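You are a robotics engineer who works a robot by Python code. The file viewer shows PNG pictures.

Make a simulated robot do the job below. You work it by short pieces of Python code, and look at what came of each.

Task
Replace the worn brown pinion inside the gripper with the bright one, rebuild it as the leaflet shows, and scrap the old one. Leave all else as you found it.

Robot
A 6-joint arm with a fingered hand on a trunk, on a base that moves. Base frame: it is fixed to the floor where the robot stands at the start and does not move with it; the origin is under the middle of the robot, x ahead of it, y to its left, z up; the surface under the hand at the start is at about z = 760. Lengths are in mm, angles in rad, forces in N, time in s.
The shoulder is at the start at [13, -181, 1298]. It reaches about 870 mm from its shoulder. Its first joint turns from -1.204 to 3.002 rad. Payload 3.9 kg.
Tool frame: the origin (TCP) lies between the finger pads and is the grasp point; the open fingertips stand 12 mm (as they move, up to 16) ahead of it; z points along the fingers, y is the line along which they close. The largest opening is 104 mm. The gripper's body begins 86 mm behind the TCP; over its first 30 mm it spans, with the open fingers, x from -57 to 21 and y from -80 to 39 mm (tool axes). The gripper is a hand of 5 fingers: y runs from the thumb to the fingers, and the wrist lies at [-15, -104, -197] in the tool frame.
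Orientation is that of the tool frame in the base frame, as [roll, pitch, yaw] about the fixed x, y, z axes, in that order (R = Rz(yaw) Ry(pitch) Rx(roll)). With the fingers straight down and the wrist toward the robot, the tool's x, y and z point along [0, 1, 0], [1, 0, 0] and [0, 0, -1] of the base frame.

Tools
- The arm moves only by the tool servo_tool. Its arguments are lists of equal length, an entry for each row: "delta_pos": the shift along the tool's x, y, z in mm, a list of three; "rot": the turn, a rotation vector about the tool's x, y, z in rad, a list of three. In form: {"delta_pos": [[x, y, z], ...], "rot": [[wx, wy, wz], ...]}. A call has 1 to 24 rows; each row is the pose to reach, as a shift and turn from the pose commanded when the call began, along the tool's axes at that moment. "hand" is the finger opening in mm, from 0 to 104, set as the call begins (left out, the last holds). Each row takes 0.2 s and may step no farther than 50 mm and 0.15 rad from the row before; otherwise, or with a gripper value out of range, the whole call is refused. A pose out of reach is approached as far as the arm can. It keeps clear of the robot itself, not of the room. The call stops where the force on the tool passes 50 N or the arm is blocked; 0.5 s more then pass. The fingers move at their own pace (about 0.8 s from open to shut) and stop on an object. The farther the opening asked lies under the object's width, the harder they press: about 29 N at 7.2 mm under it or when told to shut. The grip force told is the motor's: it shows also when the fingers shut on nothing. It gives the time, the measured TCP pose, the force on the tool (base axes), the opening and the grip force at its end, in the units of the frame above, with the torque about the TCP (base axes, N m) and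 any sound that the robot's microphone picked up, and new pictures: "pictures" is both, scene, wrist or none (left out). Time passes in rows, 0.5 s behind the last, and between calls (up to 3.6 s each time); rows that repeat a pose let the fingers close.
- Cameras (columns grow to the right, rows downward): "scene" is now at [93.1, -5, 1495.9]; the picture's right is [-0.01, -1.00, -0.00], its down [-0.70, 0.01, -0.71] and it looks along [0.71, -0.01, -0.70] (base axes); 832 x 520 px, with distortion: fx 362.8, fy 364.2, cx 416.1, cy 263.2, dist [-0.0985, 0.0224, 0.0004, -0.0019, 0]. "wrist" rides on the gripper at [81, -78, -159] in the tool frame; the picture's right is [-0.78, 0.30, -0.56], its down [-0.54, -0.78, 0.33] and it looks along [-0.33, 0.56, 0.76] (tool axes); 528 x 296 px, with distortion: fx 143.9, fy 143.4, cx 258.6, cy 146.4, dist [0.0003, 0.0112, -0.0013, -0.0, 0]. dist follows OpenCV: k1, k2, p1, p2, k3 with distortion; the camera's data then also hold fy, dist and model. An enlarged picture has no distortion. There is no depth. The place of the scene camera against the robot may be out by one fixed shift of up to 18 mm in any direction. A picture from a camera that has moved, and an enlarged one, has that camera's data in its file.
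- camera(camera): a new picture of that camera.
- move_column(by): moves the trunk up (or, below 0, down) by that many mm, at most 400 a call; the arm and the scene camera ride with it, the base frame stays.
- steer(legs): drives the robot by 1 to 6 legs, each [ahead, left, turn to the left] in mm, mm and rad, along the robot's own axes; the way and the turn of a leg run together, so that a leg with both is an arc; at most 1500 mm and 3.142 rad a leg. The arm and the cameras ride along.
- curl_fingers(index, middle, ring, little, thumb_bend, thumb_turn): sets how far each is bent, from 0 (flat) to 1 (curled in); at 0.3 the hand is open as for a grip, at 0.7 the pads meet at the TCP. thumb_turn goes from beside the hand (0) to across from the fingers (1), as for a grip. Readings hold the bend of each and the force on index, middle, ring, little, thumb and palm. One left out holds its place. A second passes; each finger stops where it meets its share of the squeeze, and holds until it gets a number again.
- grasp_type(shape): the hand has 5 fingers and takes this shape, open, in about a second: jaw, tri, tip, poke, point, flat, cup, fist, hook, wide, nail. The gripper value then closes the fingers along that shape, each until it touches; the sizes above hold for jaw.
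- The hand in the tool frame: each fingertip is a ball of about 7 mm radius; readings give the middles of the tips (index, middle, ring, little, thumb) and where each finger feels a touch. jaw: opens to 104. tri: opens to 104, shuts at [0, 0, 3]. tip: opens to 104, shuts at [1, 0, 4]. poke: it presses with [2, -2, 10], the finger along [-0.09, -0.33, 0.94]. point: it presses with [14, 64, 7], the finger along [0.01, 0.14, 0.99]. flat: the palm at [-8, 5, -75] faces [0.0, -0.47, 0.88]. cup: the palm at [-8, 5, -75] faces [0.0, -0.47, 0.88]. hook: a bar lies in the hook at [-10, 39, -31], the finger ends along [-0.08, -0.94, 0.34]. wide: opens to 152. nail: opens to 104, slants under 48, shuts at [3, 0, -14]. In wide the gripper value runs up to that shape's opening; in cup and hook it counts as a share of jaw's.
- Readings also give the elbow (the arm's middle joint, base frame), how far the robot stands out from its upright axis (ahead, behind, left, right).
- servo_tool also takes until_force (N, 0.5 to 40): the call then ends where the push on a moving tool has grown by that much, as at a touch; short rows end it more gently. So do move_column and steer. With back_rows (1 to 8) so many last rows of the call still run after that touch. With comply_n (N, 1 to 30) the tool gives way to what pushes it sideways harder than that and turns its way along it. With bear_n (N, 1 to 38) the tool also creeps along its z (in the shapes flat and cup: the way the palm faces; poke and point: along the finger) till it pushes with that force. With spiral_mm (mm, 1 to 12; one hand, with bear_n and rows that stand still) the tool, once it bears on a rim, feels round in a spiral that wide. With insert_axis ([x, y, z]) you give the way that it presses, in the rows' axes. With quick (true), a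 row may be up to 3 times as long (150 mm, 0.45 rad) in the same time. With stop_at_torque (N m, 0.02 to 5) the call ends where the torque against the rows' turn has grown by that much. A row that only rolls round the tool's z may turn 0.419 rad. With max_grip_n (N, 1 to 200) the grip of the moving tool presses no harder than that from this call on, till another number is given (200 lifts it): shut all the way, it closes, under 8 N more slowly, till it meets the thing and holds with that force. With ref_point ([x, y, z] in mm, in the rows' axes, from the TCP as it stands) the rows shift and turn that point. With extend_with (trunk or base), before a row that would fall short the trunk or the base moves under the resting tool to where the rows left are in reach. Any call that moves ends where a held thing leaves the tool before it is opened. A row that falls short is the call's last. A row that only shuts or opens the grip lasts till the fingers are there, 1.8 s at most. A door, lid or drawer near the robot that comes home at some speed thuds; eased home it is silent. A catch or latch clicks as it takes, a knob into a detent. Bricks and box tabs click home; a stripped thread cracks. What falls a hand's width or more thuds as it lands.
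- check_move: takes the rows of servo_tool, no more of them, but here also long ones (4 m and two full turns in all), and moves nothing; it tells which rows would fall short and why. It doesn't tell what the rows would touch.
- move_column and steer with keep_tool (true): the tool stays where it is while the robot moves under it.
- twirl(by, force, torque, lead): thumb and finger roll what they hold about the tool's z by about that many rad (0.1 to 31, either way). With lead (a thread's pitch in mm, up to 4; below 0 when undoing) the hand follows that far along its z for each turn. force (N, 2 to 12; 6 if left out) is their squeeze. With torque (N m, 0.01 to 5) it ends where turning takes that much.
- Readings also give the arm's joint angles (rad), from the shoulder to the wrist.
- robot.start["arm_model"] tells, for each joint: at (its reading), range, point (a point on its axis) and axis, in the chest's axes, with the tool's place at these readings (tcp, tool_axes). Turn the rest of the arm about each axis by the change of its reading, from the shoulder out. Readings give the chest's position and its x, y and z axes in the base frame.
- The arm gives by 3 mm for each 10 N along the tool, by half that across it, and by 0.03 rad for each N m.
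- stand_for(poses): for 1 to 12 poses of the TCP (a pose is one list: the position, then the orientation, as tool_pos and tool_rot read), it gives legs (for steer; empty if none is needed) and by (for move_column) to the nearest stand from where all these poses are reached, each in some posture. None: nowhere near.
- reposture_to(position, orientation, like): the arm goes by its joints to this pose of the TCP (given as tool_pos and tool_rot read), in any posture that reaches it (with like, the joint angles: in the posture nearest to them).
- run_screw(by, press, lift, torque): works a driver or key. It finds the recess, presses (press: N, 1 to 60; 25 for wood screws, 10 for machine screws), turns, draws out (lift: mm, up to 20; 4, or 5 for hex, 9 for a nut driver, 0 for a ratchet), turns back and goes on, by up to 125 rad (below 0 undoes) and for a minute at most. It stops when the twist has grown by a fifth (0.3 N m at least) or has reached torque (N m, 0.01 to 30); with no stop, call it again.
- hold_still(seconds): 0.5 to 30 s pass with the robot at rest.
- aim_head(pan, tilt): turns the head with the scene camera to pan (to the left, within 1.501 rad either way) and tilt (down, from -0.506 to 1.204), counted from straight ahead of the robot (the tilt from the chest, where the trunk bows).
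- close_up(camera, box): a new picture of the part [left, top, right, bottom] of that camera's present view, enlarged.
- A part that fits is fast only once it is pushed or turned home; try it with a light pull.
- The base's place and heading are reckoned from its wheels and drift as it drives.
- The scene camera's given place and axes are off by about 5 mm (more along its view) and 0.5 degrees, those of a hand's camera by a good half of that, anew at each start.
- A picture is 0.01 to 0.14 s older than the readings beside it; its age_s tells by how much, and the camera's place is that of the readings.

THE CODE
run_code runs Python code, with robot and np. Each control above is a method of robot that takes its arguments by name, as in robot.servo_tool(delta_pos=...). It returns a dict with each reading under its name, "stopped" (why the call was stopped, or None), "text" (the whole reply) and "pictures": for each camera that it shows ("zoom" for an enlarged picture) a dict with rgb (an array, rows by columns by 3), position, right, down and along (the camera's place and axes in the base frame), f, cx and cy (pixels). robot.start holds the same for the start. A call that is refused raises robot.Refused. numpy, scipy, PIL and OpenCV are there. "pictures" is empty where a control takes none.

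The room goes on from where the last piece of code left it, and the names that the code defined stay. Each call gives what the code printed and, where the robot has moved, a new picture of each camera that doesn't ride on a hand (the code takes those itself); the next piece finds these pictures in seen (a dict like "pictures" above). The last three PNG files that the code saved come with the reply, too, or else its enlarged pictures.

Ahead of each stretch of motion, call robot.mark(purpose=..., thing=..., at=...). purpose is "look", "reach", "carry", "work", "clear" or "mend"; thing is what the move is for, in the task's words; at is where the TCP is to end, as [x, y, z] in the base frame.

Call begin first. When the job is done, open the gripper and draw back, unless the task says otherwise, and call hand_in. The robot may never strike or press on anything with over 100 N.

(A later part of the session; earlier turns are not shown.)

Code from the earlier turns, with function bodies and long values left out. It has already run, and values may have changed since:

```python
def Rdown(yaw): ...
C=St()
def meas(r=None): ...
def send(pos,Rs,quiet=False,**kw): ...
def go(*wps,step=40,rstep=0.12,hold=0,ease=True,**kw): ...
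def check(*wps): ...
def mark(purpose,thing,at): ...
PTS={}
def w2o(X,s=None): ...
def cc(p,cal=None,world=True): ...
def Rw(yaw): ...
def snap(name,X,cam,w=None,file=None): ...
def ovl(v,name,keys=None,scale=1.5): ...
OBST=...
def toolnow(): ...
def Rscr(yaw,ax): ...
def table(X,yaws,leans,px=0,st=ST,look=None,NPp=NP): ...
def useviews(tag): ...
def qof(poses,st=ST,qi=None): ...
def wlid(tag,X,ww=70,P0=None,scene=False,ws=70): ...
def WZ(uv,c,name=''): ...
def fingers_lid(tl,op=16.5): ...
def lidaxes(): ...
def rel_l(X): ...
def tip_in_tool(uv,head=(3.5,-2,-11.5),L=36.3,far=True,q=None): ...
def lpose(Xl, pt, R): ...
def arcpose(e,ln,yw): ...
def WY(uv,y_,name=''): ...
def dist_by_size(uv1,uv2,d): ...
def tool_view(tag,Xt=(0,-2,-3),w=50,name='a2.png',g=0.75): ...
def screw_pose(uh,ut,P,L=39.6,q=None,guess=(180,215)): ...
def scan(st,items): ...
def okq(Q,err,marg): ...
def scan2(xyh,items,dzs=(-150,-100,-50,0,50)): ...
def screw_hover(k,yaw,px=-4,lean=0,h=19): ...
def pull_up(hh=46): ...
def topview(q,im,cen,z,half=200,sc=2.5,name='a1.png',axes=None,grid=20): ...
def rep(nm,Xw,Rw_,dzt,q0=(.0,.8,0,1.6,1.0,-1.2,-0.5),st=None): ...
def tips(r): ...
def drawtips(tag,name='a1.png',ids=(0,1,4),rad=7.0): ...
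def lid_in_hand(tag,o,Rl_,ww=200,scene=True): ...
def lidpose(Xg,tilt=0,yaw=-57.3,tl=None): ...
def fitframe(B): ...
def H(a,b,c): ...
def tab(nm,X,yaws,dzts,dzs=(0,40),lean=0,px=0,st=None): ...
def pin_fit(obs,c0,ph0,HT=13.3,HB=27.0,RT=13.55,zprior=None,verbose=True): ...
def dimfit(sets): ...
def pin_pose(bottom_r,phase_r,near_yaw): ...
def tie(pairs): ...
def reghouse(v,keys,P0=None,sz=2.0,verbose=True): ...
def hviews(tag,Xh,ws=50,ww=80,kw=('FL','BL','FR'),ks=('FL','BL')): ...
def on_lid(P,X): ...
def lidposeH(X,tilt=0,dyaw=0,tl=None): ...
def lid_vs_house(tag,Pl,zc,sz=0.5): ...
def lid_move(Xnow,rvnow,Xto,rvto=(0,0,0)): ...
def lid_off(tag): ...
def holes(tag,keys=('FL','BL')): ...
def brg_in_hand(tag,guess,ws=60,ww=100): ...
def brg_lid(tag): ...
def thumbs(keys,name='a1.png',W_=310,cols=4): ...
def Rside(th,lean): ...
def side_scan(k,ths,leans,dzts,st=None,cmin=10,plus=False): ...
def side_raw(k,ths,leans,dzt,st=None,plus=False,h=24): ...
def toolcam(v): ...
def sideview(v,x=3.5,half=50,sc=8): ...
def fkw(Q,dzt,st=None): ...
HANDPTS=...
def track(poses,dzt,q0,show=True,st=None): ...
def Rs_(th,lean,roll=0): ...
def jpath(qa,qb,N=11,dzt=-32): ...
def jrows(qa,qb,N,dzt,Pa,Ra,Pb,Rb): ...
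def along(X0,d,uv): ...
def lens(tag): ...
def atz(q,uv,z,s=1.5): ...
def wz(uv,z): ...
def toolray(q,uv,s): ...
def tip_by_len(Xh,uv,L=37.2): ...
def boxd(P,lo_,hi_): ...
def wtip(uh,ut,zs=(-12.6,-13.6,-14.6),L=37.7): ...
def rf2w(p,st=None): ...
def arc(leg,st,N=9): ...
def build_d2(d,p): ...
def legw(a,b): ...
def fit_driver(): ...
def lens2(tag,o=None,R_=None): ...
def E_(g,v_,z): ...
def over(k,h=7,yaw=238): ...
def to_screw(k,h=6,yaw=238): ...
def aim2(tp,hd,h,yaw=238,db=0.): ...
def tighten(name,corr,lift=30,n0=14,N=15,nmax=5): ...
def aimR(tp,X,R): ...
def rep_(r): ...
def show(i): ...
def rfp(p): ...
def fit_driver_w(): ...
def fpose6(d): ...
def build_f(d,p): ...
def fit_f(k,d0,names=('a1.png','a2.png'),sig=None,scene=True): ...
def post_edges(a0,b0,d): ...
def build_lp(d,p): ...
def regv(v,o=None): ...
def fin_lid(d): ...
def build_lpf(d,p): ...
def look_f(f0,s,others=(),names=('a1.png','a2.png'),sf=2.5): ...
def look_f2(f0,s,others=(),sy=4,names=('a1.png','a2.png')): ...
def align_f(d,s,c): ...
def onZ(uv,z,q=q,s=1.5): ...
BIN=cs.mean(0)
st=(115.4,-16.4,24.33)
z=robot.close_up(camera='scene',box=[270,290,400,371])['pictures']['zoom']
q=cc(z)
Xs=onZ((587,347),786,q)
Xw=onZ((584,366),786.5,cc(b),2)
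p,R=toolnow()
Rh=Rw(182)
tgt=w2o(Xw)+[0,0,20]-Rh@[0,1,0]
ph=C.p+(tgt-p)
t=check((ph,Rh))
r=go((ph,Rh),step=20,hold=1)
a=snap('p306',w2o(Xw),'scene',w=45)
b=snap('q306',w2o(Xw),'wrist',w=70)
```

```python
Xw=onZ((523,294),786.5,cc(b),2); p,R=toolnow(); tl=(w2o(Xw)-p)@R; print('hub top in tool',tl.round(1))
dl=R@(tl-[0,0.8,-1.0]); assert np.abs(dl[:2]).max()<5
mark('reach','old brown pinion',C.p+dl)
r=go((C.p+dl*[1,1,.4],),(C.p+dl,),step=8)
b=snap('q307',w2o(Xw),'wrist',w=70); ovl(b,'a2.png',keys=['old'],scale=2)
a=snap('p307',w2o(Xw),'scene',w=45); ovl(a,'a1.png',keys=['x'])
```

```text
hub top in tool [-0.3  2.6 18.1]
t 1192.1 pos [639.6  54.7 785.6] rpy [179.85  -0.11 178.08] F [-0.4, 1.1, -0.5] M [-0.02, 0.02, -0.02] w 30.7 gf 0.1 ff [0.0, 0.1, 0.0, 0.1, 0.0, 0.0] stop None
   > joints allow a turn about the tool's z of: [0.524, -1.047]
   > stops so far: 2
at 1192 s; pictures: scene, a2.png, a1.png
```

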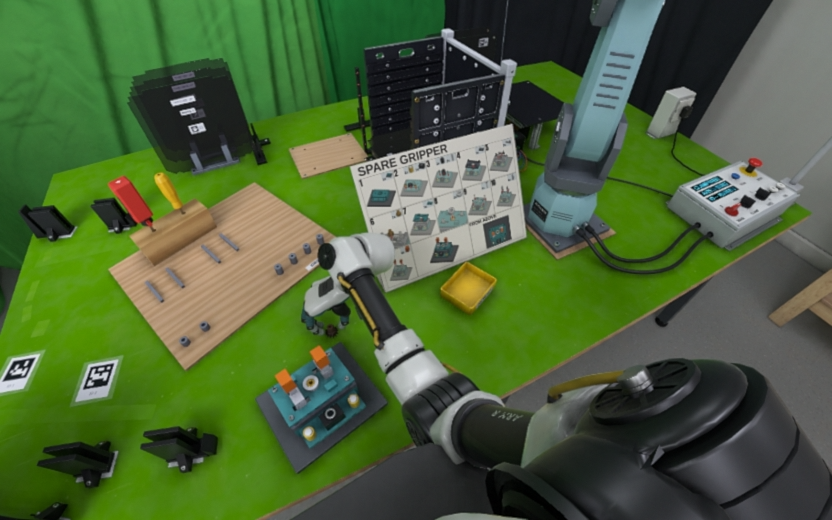

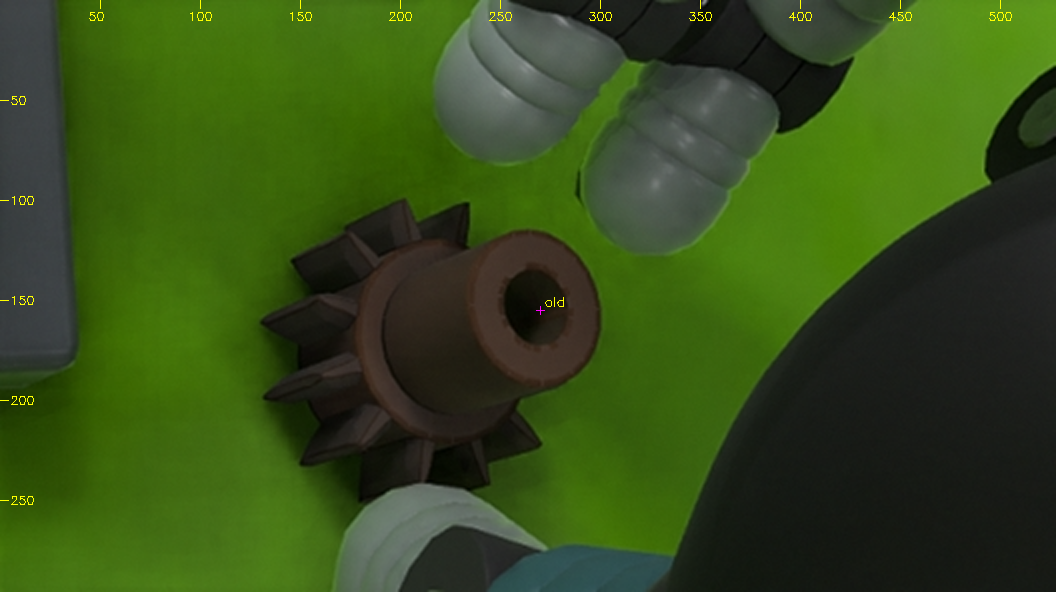

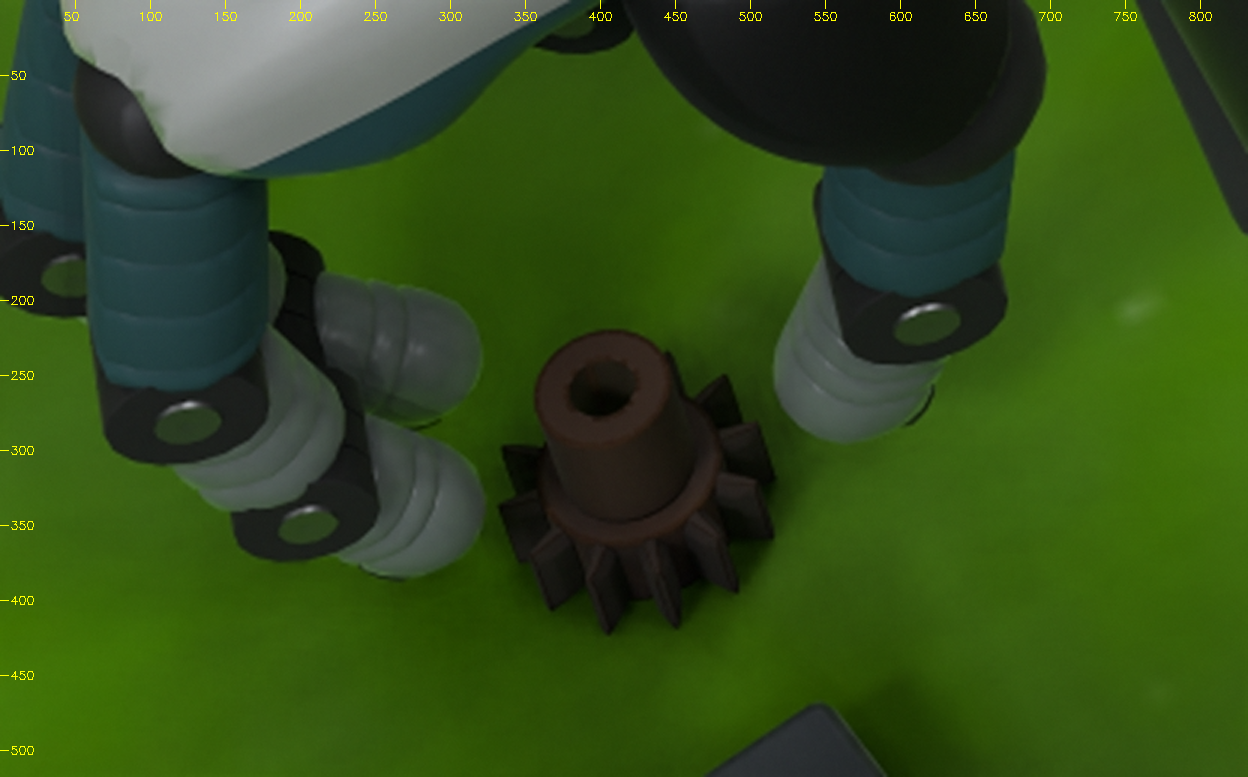

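```python
r=send([C.p]*4,[C.R]*4,hand=0,max_grip_n=12); print(r['fingertips']); assert r['finger forces'][4]>4
offp=C.p-meas()[0]; eB=w2o(Xw)-w2o(Xs); eB[2]=0; print(eB)
pb=w2o([*BIN[:2],830])+eB+offp; mark('carry','old brown pinion',pb-[0,0,40])
p0=C.p.copy()
w=[(p0+[0,0,16],),(p0+(pb-p0)*[.12,.12,0]+[0,0,52],Rw(178)),(p0+(pb-p0)*[.6,.6,0]+[0,0,62],Rw(160)),(pb,Rw(147))]
t=check(*w); assert 'every row' in t
r=go(*w,step=30); print(r['fingertips'])
a=snap('b308',w2o([*BIN[:2],790]),'scene',w=90); ovl(a,'a1.png',keys=['x'])
PTS['bin']=np.r_[BIN[:2],763]; b=snap('c308',w2o([*BIN[:2],780]),'wrist',w=170); ovl(b,'a2.png',keys=['bin'],scale=2)
```

```text
t 1194.2 pos [639.5  54.9 785.8] rpy [179.85  -0.11 178.08] F [0.0, 0.0, -0.2] M [-0.02, 0.05, 0.02] w 5.2 gf 11.8 ff [9.2, 7.0, 0.0, 0.1, 9.6, 0.0] stop None
   > mean force: [0.11, 0.08, 0.34]
   > touch: [[5.9, 8.2, 3.6], [-4.4, 4.0, 4.1], -, -, [2.1, -5.0, 3.3]]
   > joints allow a turn about the tool's z of: [0.524, -1.047]
   > stops so far: 2
[[8.6, 9.9, 3.6], [-9.2, 5.4, 3.1], [-25.4, -6.8, -63.0], [-35.3, -7.1, -67.8], [1.7, -10.6, 2.7]]
[ 3.32 -1.64  0.  ]
every row is in reach
t 1197.5 pos [ 691.6 -272.8  831.3] rpy [179.85  -0.29 143.12] F [0.5, 0.7, -0.6] M [0.0, -0.02, -0.03] w 5.1 gf 12.0 ff [9.0, 7.9, 0.0, 0.1, 9.1, 0.0] stop None
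   > touch: [[6.7, 7.2, 3.6], [-4.0, 3.6, 3.9], -, -, [1.5, -5.2, 2.4]]
   > joints allow a turn about the tool's z of: [2.967, -1.396]
   > stops so far: 2
[[9.7, 9.6, 4.4], [-8.9, 5.8, 3.2], [-25.7, -5.3, -66.4], [-37.2, -5.5, -71.0], [0.6, -10.3, 2.6]]
at 1198 s; pictures: scene, a1.png, a2.png
```

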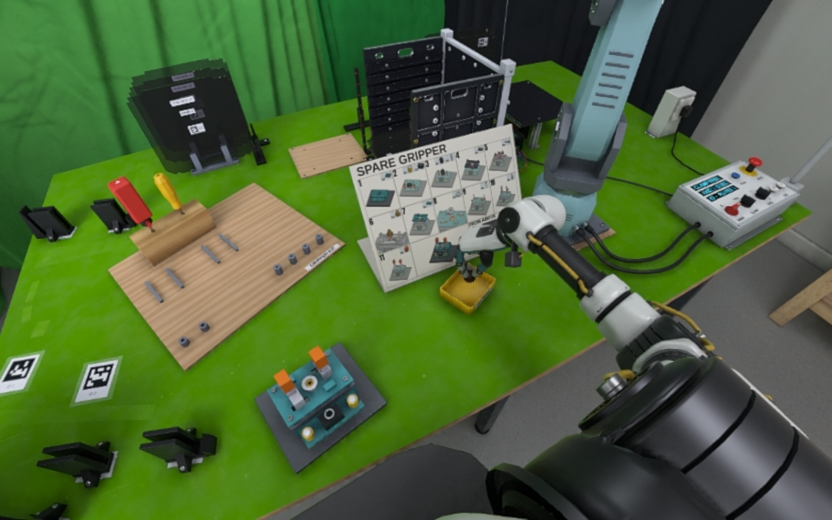

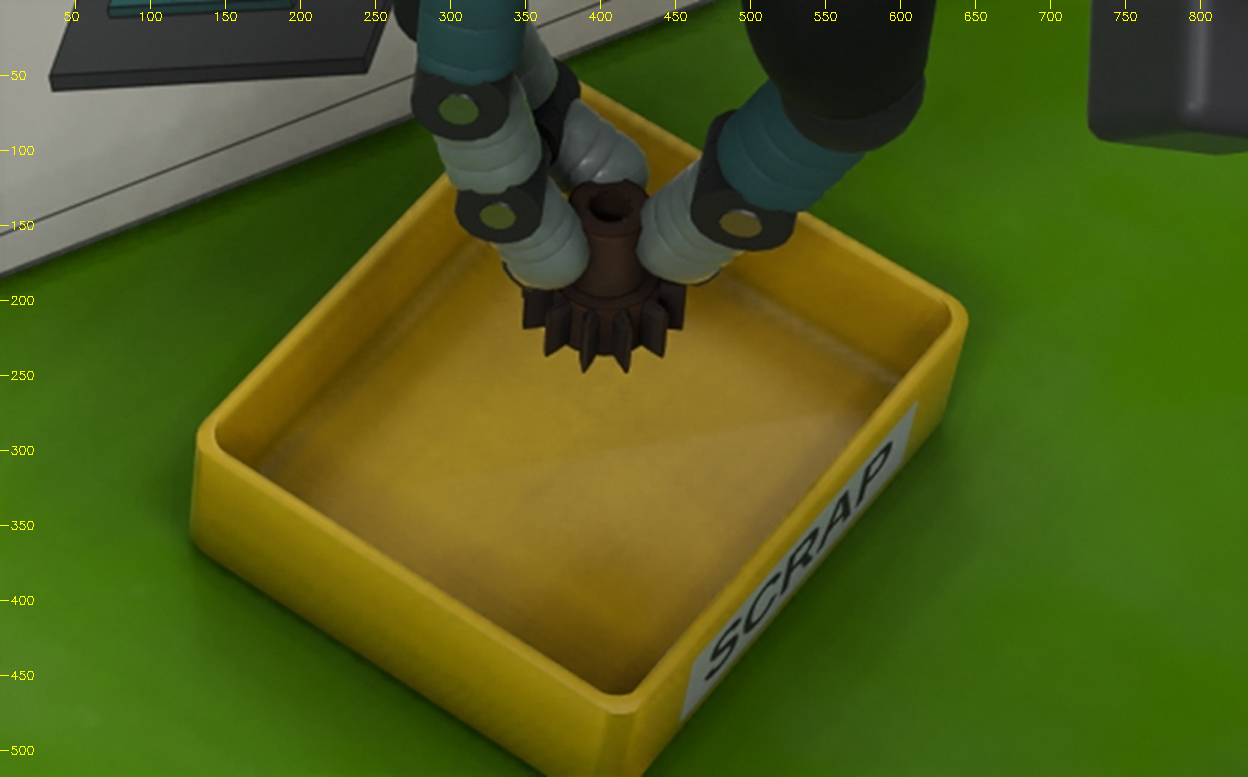

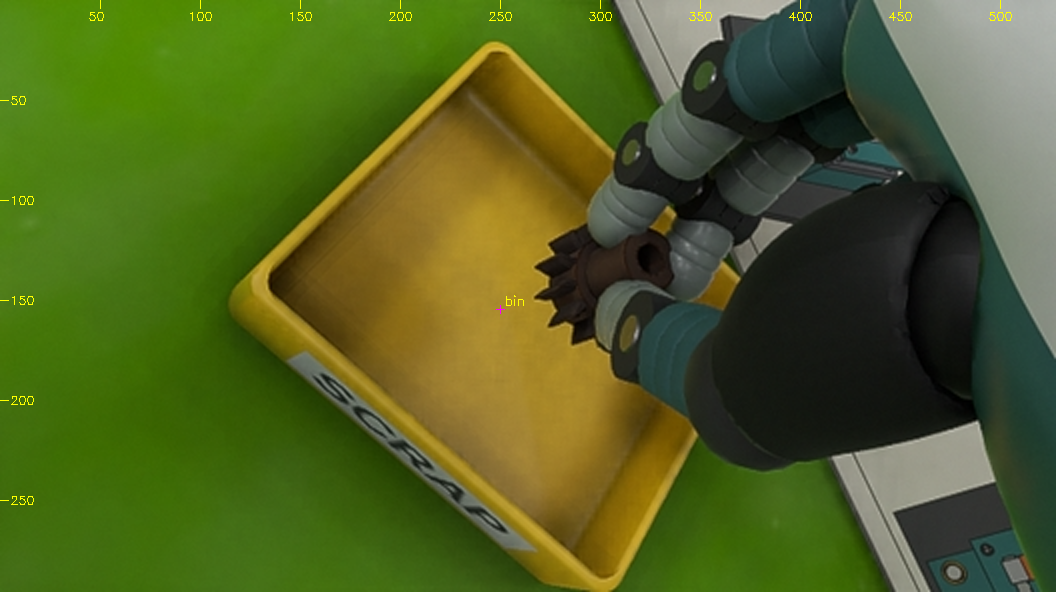

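```python
print(C.p, C.R)
print(BIN, w2o(BIN))
r=robot.camera(camera='scene')
from PIL import Image
Image.fromarray(r['pictures']['scene']['rgb']).save('s309.png')
r2=robot.camera(camera='wrist')
Image.fromarray(r2['pictures']['wrist']['rgb']).resize((1056,592)).save('w309.png')
print(r['text'][:1500])
```

```text
[ 690.43 -271.25  830.68] [[-0.8  0.6  0. ]
 [ 0.6  0.8  0. ]
 [ 0.   0.  -1. ]]
[ 695.66 -232.34  785.95] [ 688.58 -269.27  785.95]
taken
at 1198 s; pictures: s309.png, w309.png
```

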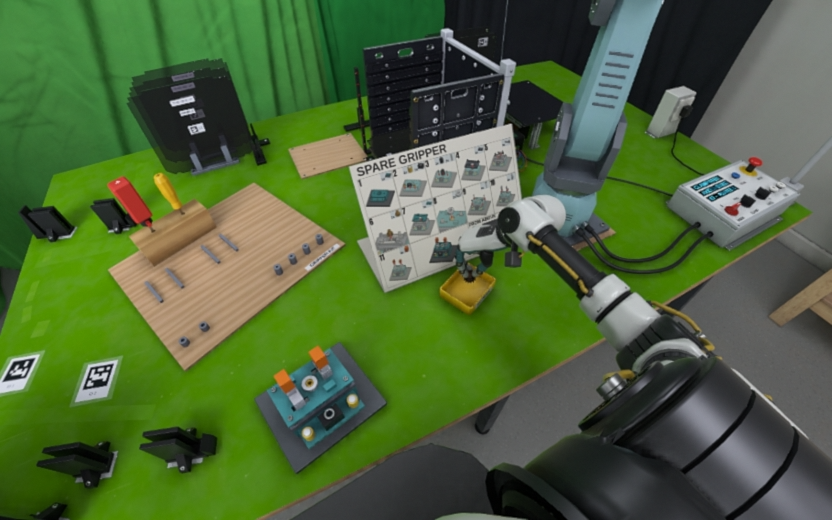

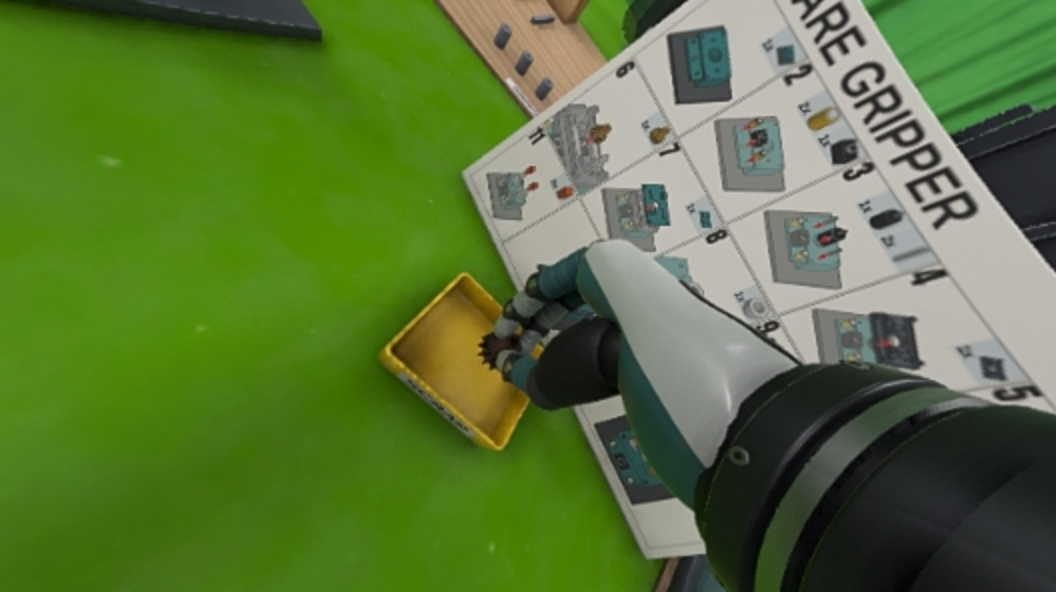

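```python
print(C.r['text'][:2000])
z=snap('309',BIN+[0,0,15],'scene',file='z309.png')
```

```text
time_s: 1197.5
tool_pos: [691.6, -272.8, 831.3]
tool_rot: [3.139, -0.005, 2.498]
force: [0.5, 0.7, -0.6]
moment: [0.0, -0.02, -0.03]
grip_width: 5.1
grasp_force: 12.0
shape: tri
bend: [0.68, 0.71, 1.0, 1.0, 0.67, 1.0]
finger forces: [9.0, 7.9, 0.0, 0.1, 9.1, 0.0]
fingertips: [[9.7, 9.6, 4.4], [-8.9, 5.8, 3.2], [-25.7, -5.3, -66.4], [-37.2, -5.5, -71.0], [0.6, -10.3, 2.6]]
touch: [[6.7, 7.2, 3.6], [-4.0, 3.6, 3.9], -, -, [1.5, -5.2, 2.4]]
joint angles: [0.075, 0.829, 0.0, 1.583, 1.199, -1.1, -0.641]
elbow: [325.9, -397.7, 1053.8]
joints allow a turn about the tool's z of: [2.967, -1.396]
trunk travel left (down, up): [-378.0, 79.0]
robot x, y, heading: [124.0, -15.1, 0.358]
stands out: [497.0, 293.0, 284.0, 554.0]
chest position: [101.6, -32.0, 1274.5]
chest axes: [[0.9373, 0.3479, -0.0182], [-0.3479, 0.9375, 0.0039], [0.0184, 0.0027, 0.9998]]
head pan, tilt: [-0.548, 0.85]
stops so far: 2
at 1198 s; pictures: z309.png
```

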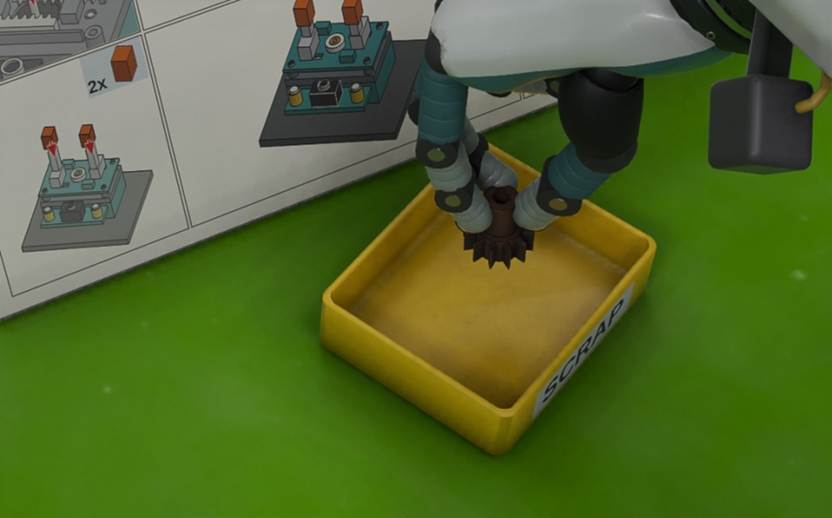

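```python
p0=C.p.copy(); R0=C.R.copy()
mark('carry','old brown pinion',p0+[0,0,-42])
dz=[10,20,27,31,34,37,40,43,46]
r=send([p0-[0,0,d] for d in dz],[R0]*len(dz),until_force=2.5)
print(r['stopped'],r['tool_pos'],r['force'],r['grip_width'])
z=snap('310',BIN+[0,0,0],'scene',file='z310.png')
```

```text
t 1200.4 pos [ 689.8 -271.9  789.6] rpy [179.91  -0.34 143.24] F [0.2, -0.6, 0.4] M [-0.01, -0.02, 0.0] w 5.2 gf 12.0 ff [11.8, 9.3, 0.0, 0.0, 9.2, 0.1] stop stopped in row 9: the force on the tool changed by as much as was asked; the commanded pose now lies on the row's line, as far along as the tool got
   > touch: [[4.8, 7.5, 3.9], [-4.0, 3.2, 3.6], -, -, [0.5, -4.2, 2.6]]
   > joints allow a turn about the tool's z of: [3.491, -1.047]
   > stops so far: 2
   > stopped in row 9: the force on the tool changed by as much as was asked; the commanded pose now lies on the row's line, as far along as the tool got
stopped in row 9: the force on the tool changed by as much as was asked; the commanded pose now lies on the row's line, as far along as the tool got [689.8, -271.9, 789.6] [0.2, -0.6, 0.4] 5.2
at 1200 s; pictures: scene, z310.png
```

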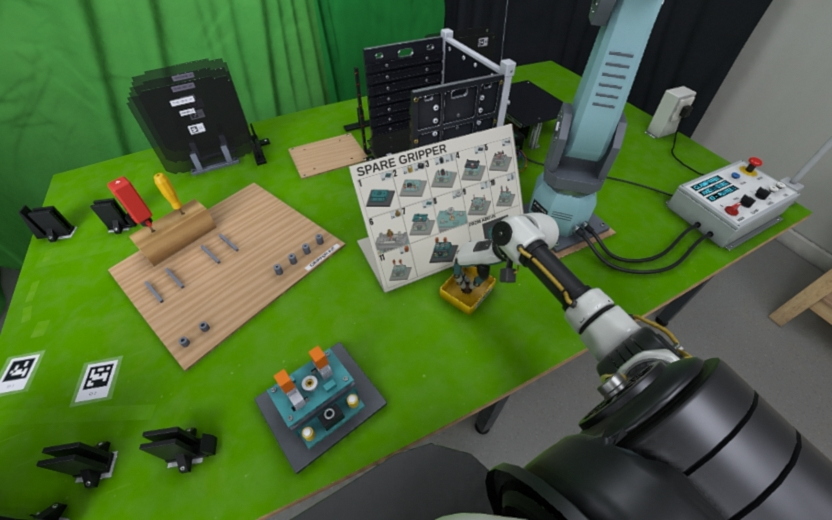

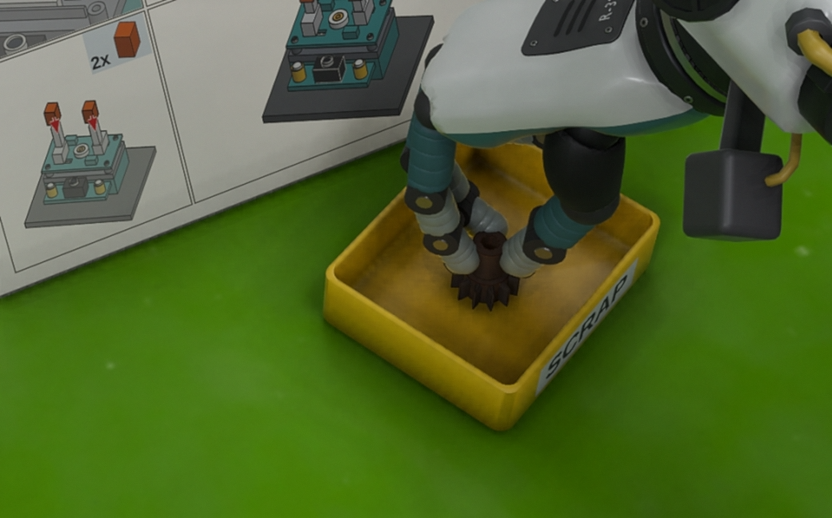

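```python
p1=C.p.copy(); R1=C.R.copy()
pe=w2o(np.array([610,-235,930.]))
mark('clear','old brown pinion',pe)
pos=[p1,p1,p1,p1+[0,0,4],p1+[0,0,14],p1+[0,0,32],p1+[0,0,55]]
r=send(pos,[R1]*len(pos),hand=28)
print(r['stopped'],r['grip_width'],r['finger forces'] if 'finger forces' in r else '')
z=snap('311',BIN+[0,0,0],'scene',file='z311.png')
print(pe)
```

```text
t 1203.2 pos [ 688.  -271.5  846.4] rpy [-180.02   -0.17  143.07] F [0.6, 0.0, -0.7] M [-0.02, 0.0, 0.02] w 27.1 gf 0.1 ff [0.0, 0.0, 0.0, 0.0, 0.0, 0.0] stop None
   > joints allow a turn about the tool's z of: [2.793, -1.222]
   > stops so far: 2
None 27.1 [0.0, 0.0, 0.0, 0.0, 0.0, 0.0]
[ 602.93 -266.21  930.  ]
at 1203 s; pictures: scene, z311.png
```

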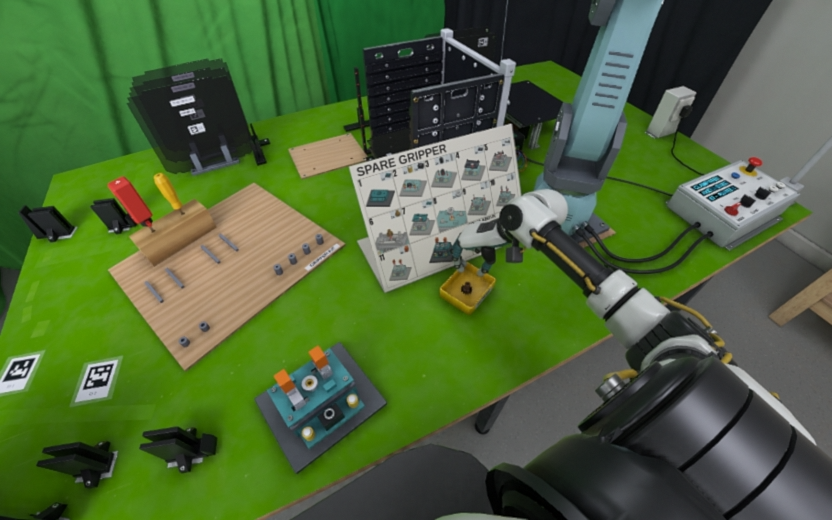

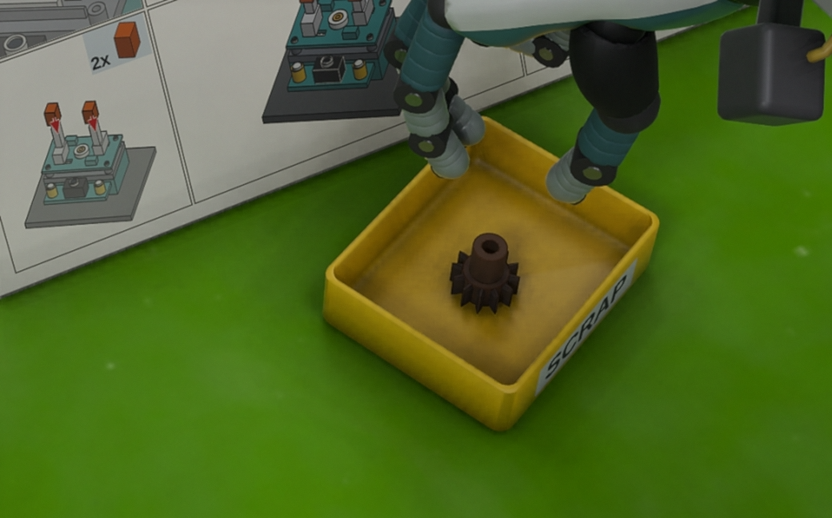

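```python
r=go((pe,C.R.copy()),step=30,hand=70)
print(r['stopped'])
za=snap('312a',np.array([465,110,860.]),'scene',w=130,file='z312a.png')
zb=snap('312b',BIN+[40,40,60],'scene',w=220,file='z312b.png')
```

```text
t 1204.5 pos [ 633.7 -267.8  900.6] rpy [-180.02   -0.06  143.07] F [-0.2, 0.3, 0.0] M [0.0, 0.0, -0.02] w 71.4 gf 0.1 ff [0.1, 0.0, 0.1, 0.0, 0.0, 0.0] stop None
   > out of reach, approached as far as the arm can: row 4 (row 4: the arm can't take that pose from this posture; short by 7.0 mm and 0.0 rad)
   > joints allow a turn about the tool's z of: [0.0, -1.222]
   > stops so far: 2
None
at 1204 s; pictures: scene, z312a.png, z312b.png
```

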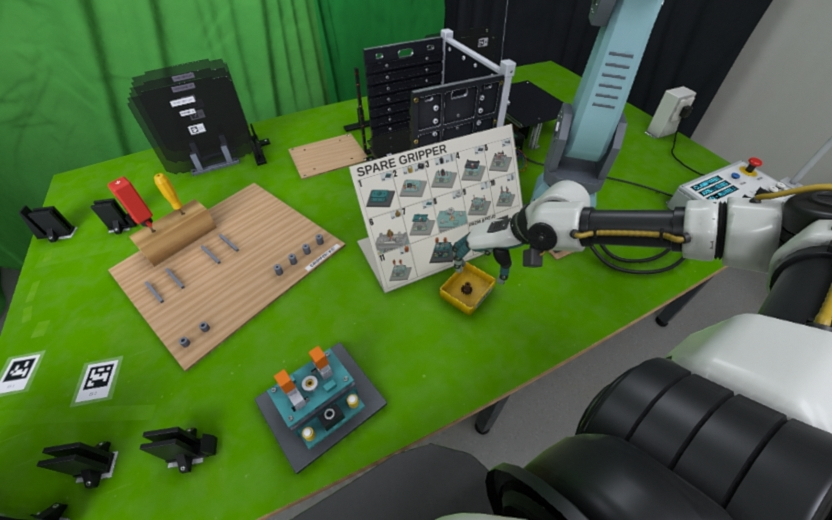

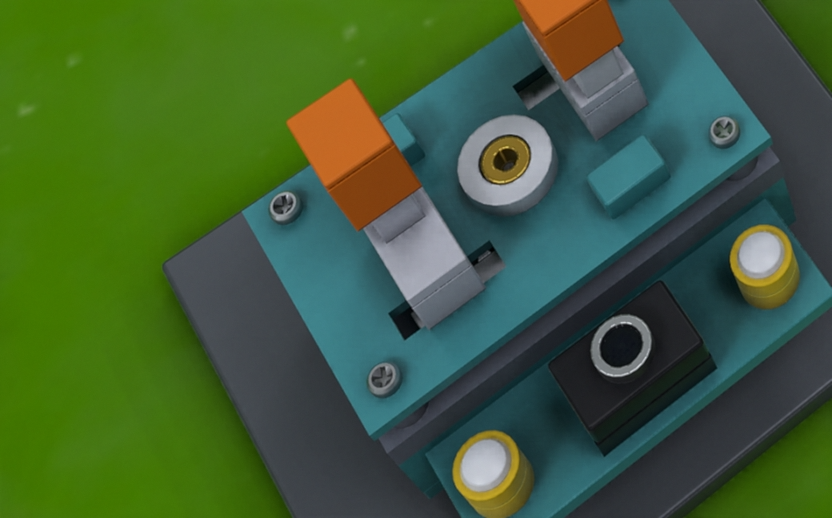

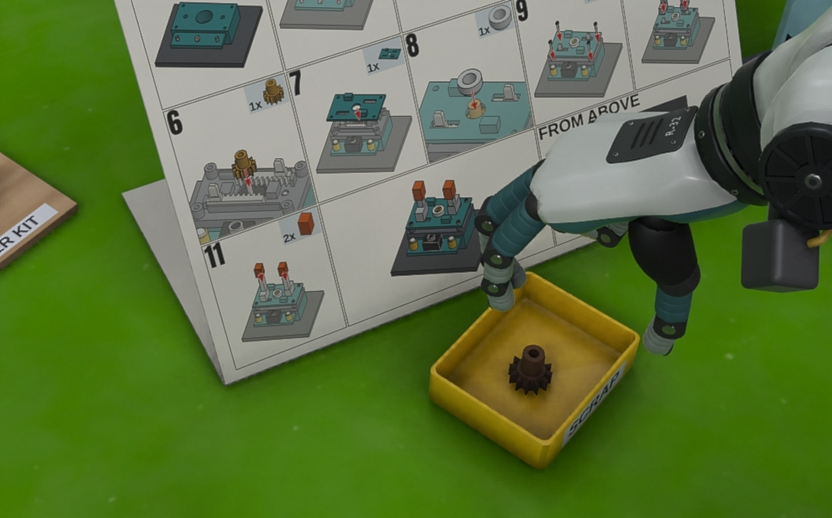

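```python
a=robot.close_up(camera='scene',box=[230,330,420,480]); Image.fromarray(a['pictures']['zoom']['rgb']).save('z313a.png')
b=robot.close_up(camera='scene',box=[70,160,390,380]); Image.fromarray(b['pictures']['zoom']['rgb']).save('z313b.png')
Image.fromarray(robot.start['pictures']['scene']['rgb']).save('z313start.png')
```

```text
at 1204 s; pictures: z313a.png, z313b.png, z313start.png
```

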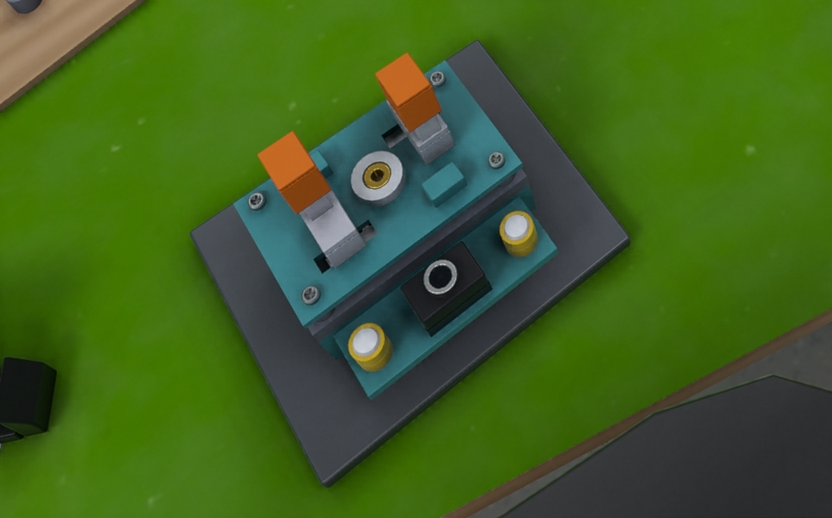

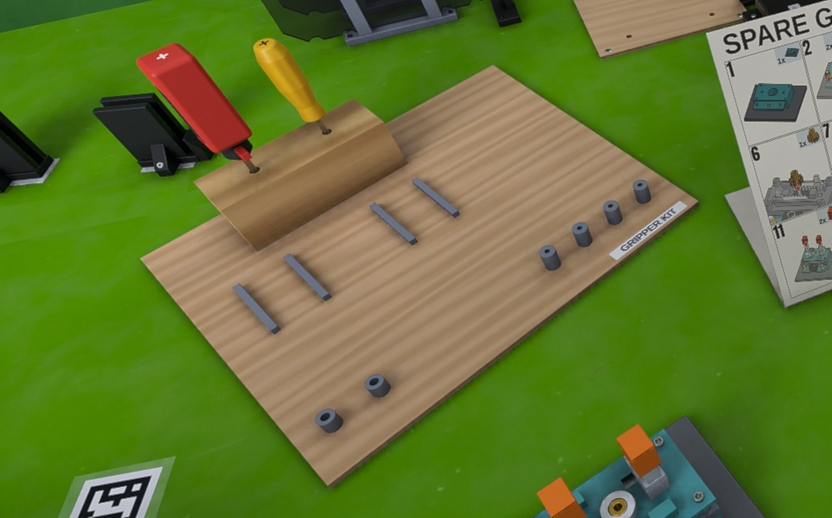

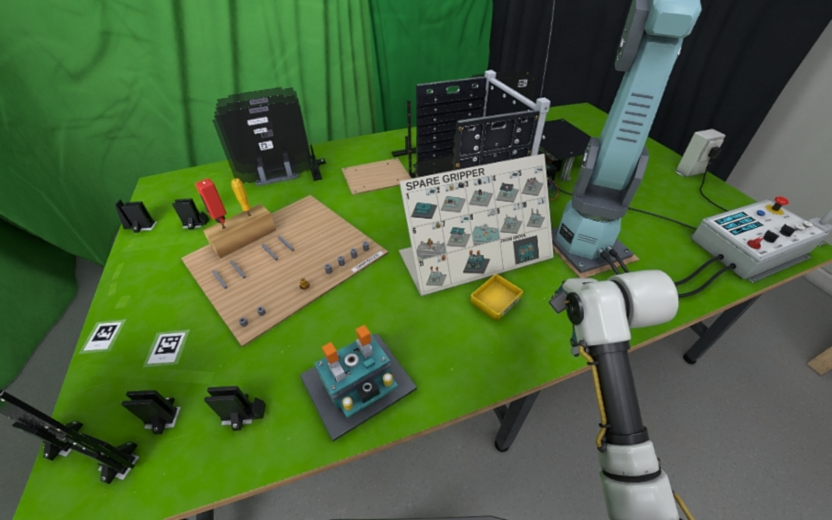

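Request:
hand_in()

```text
Handed in.
```

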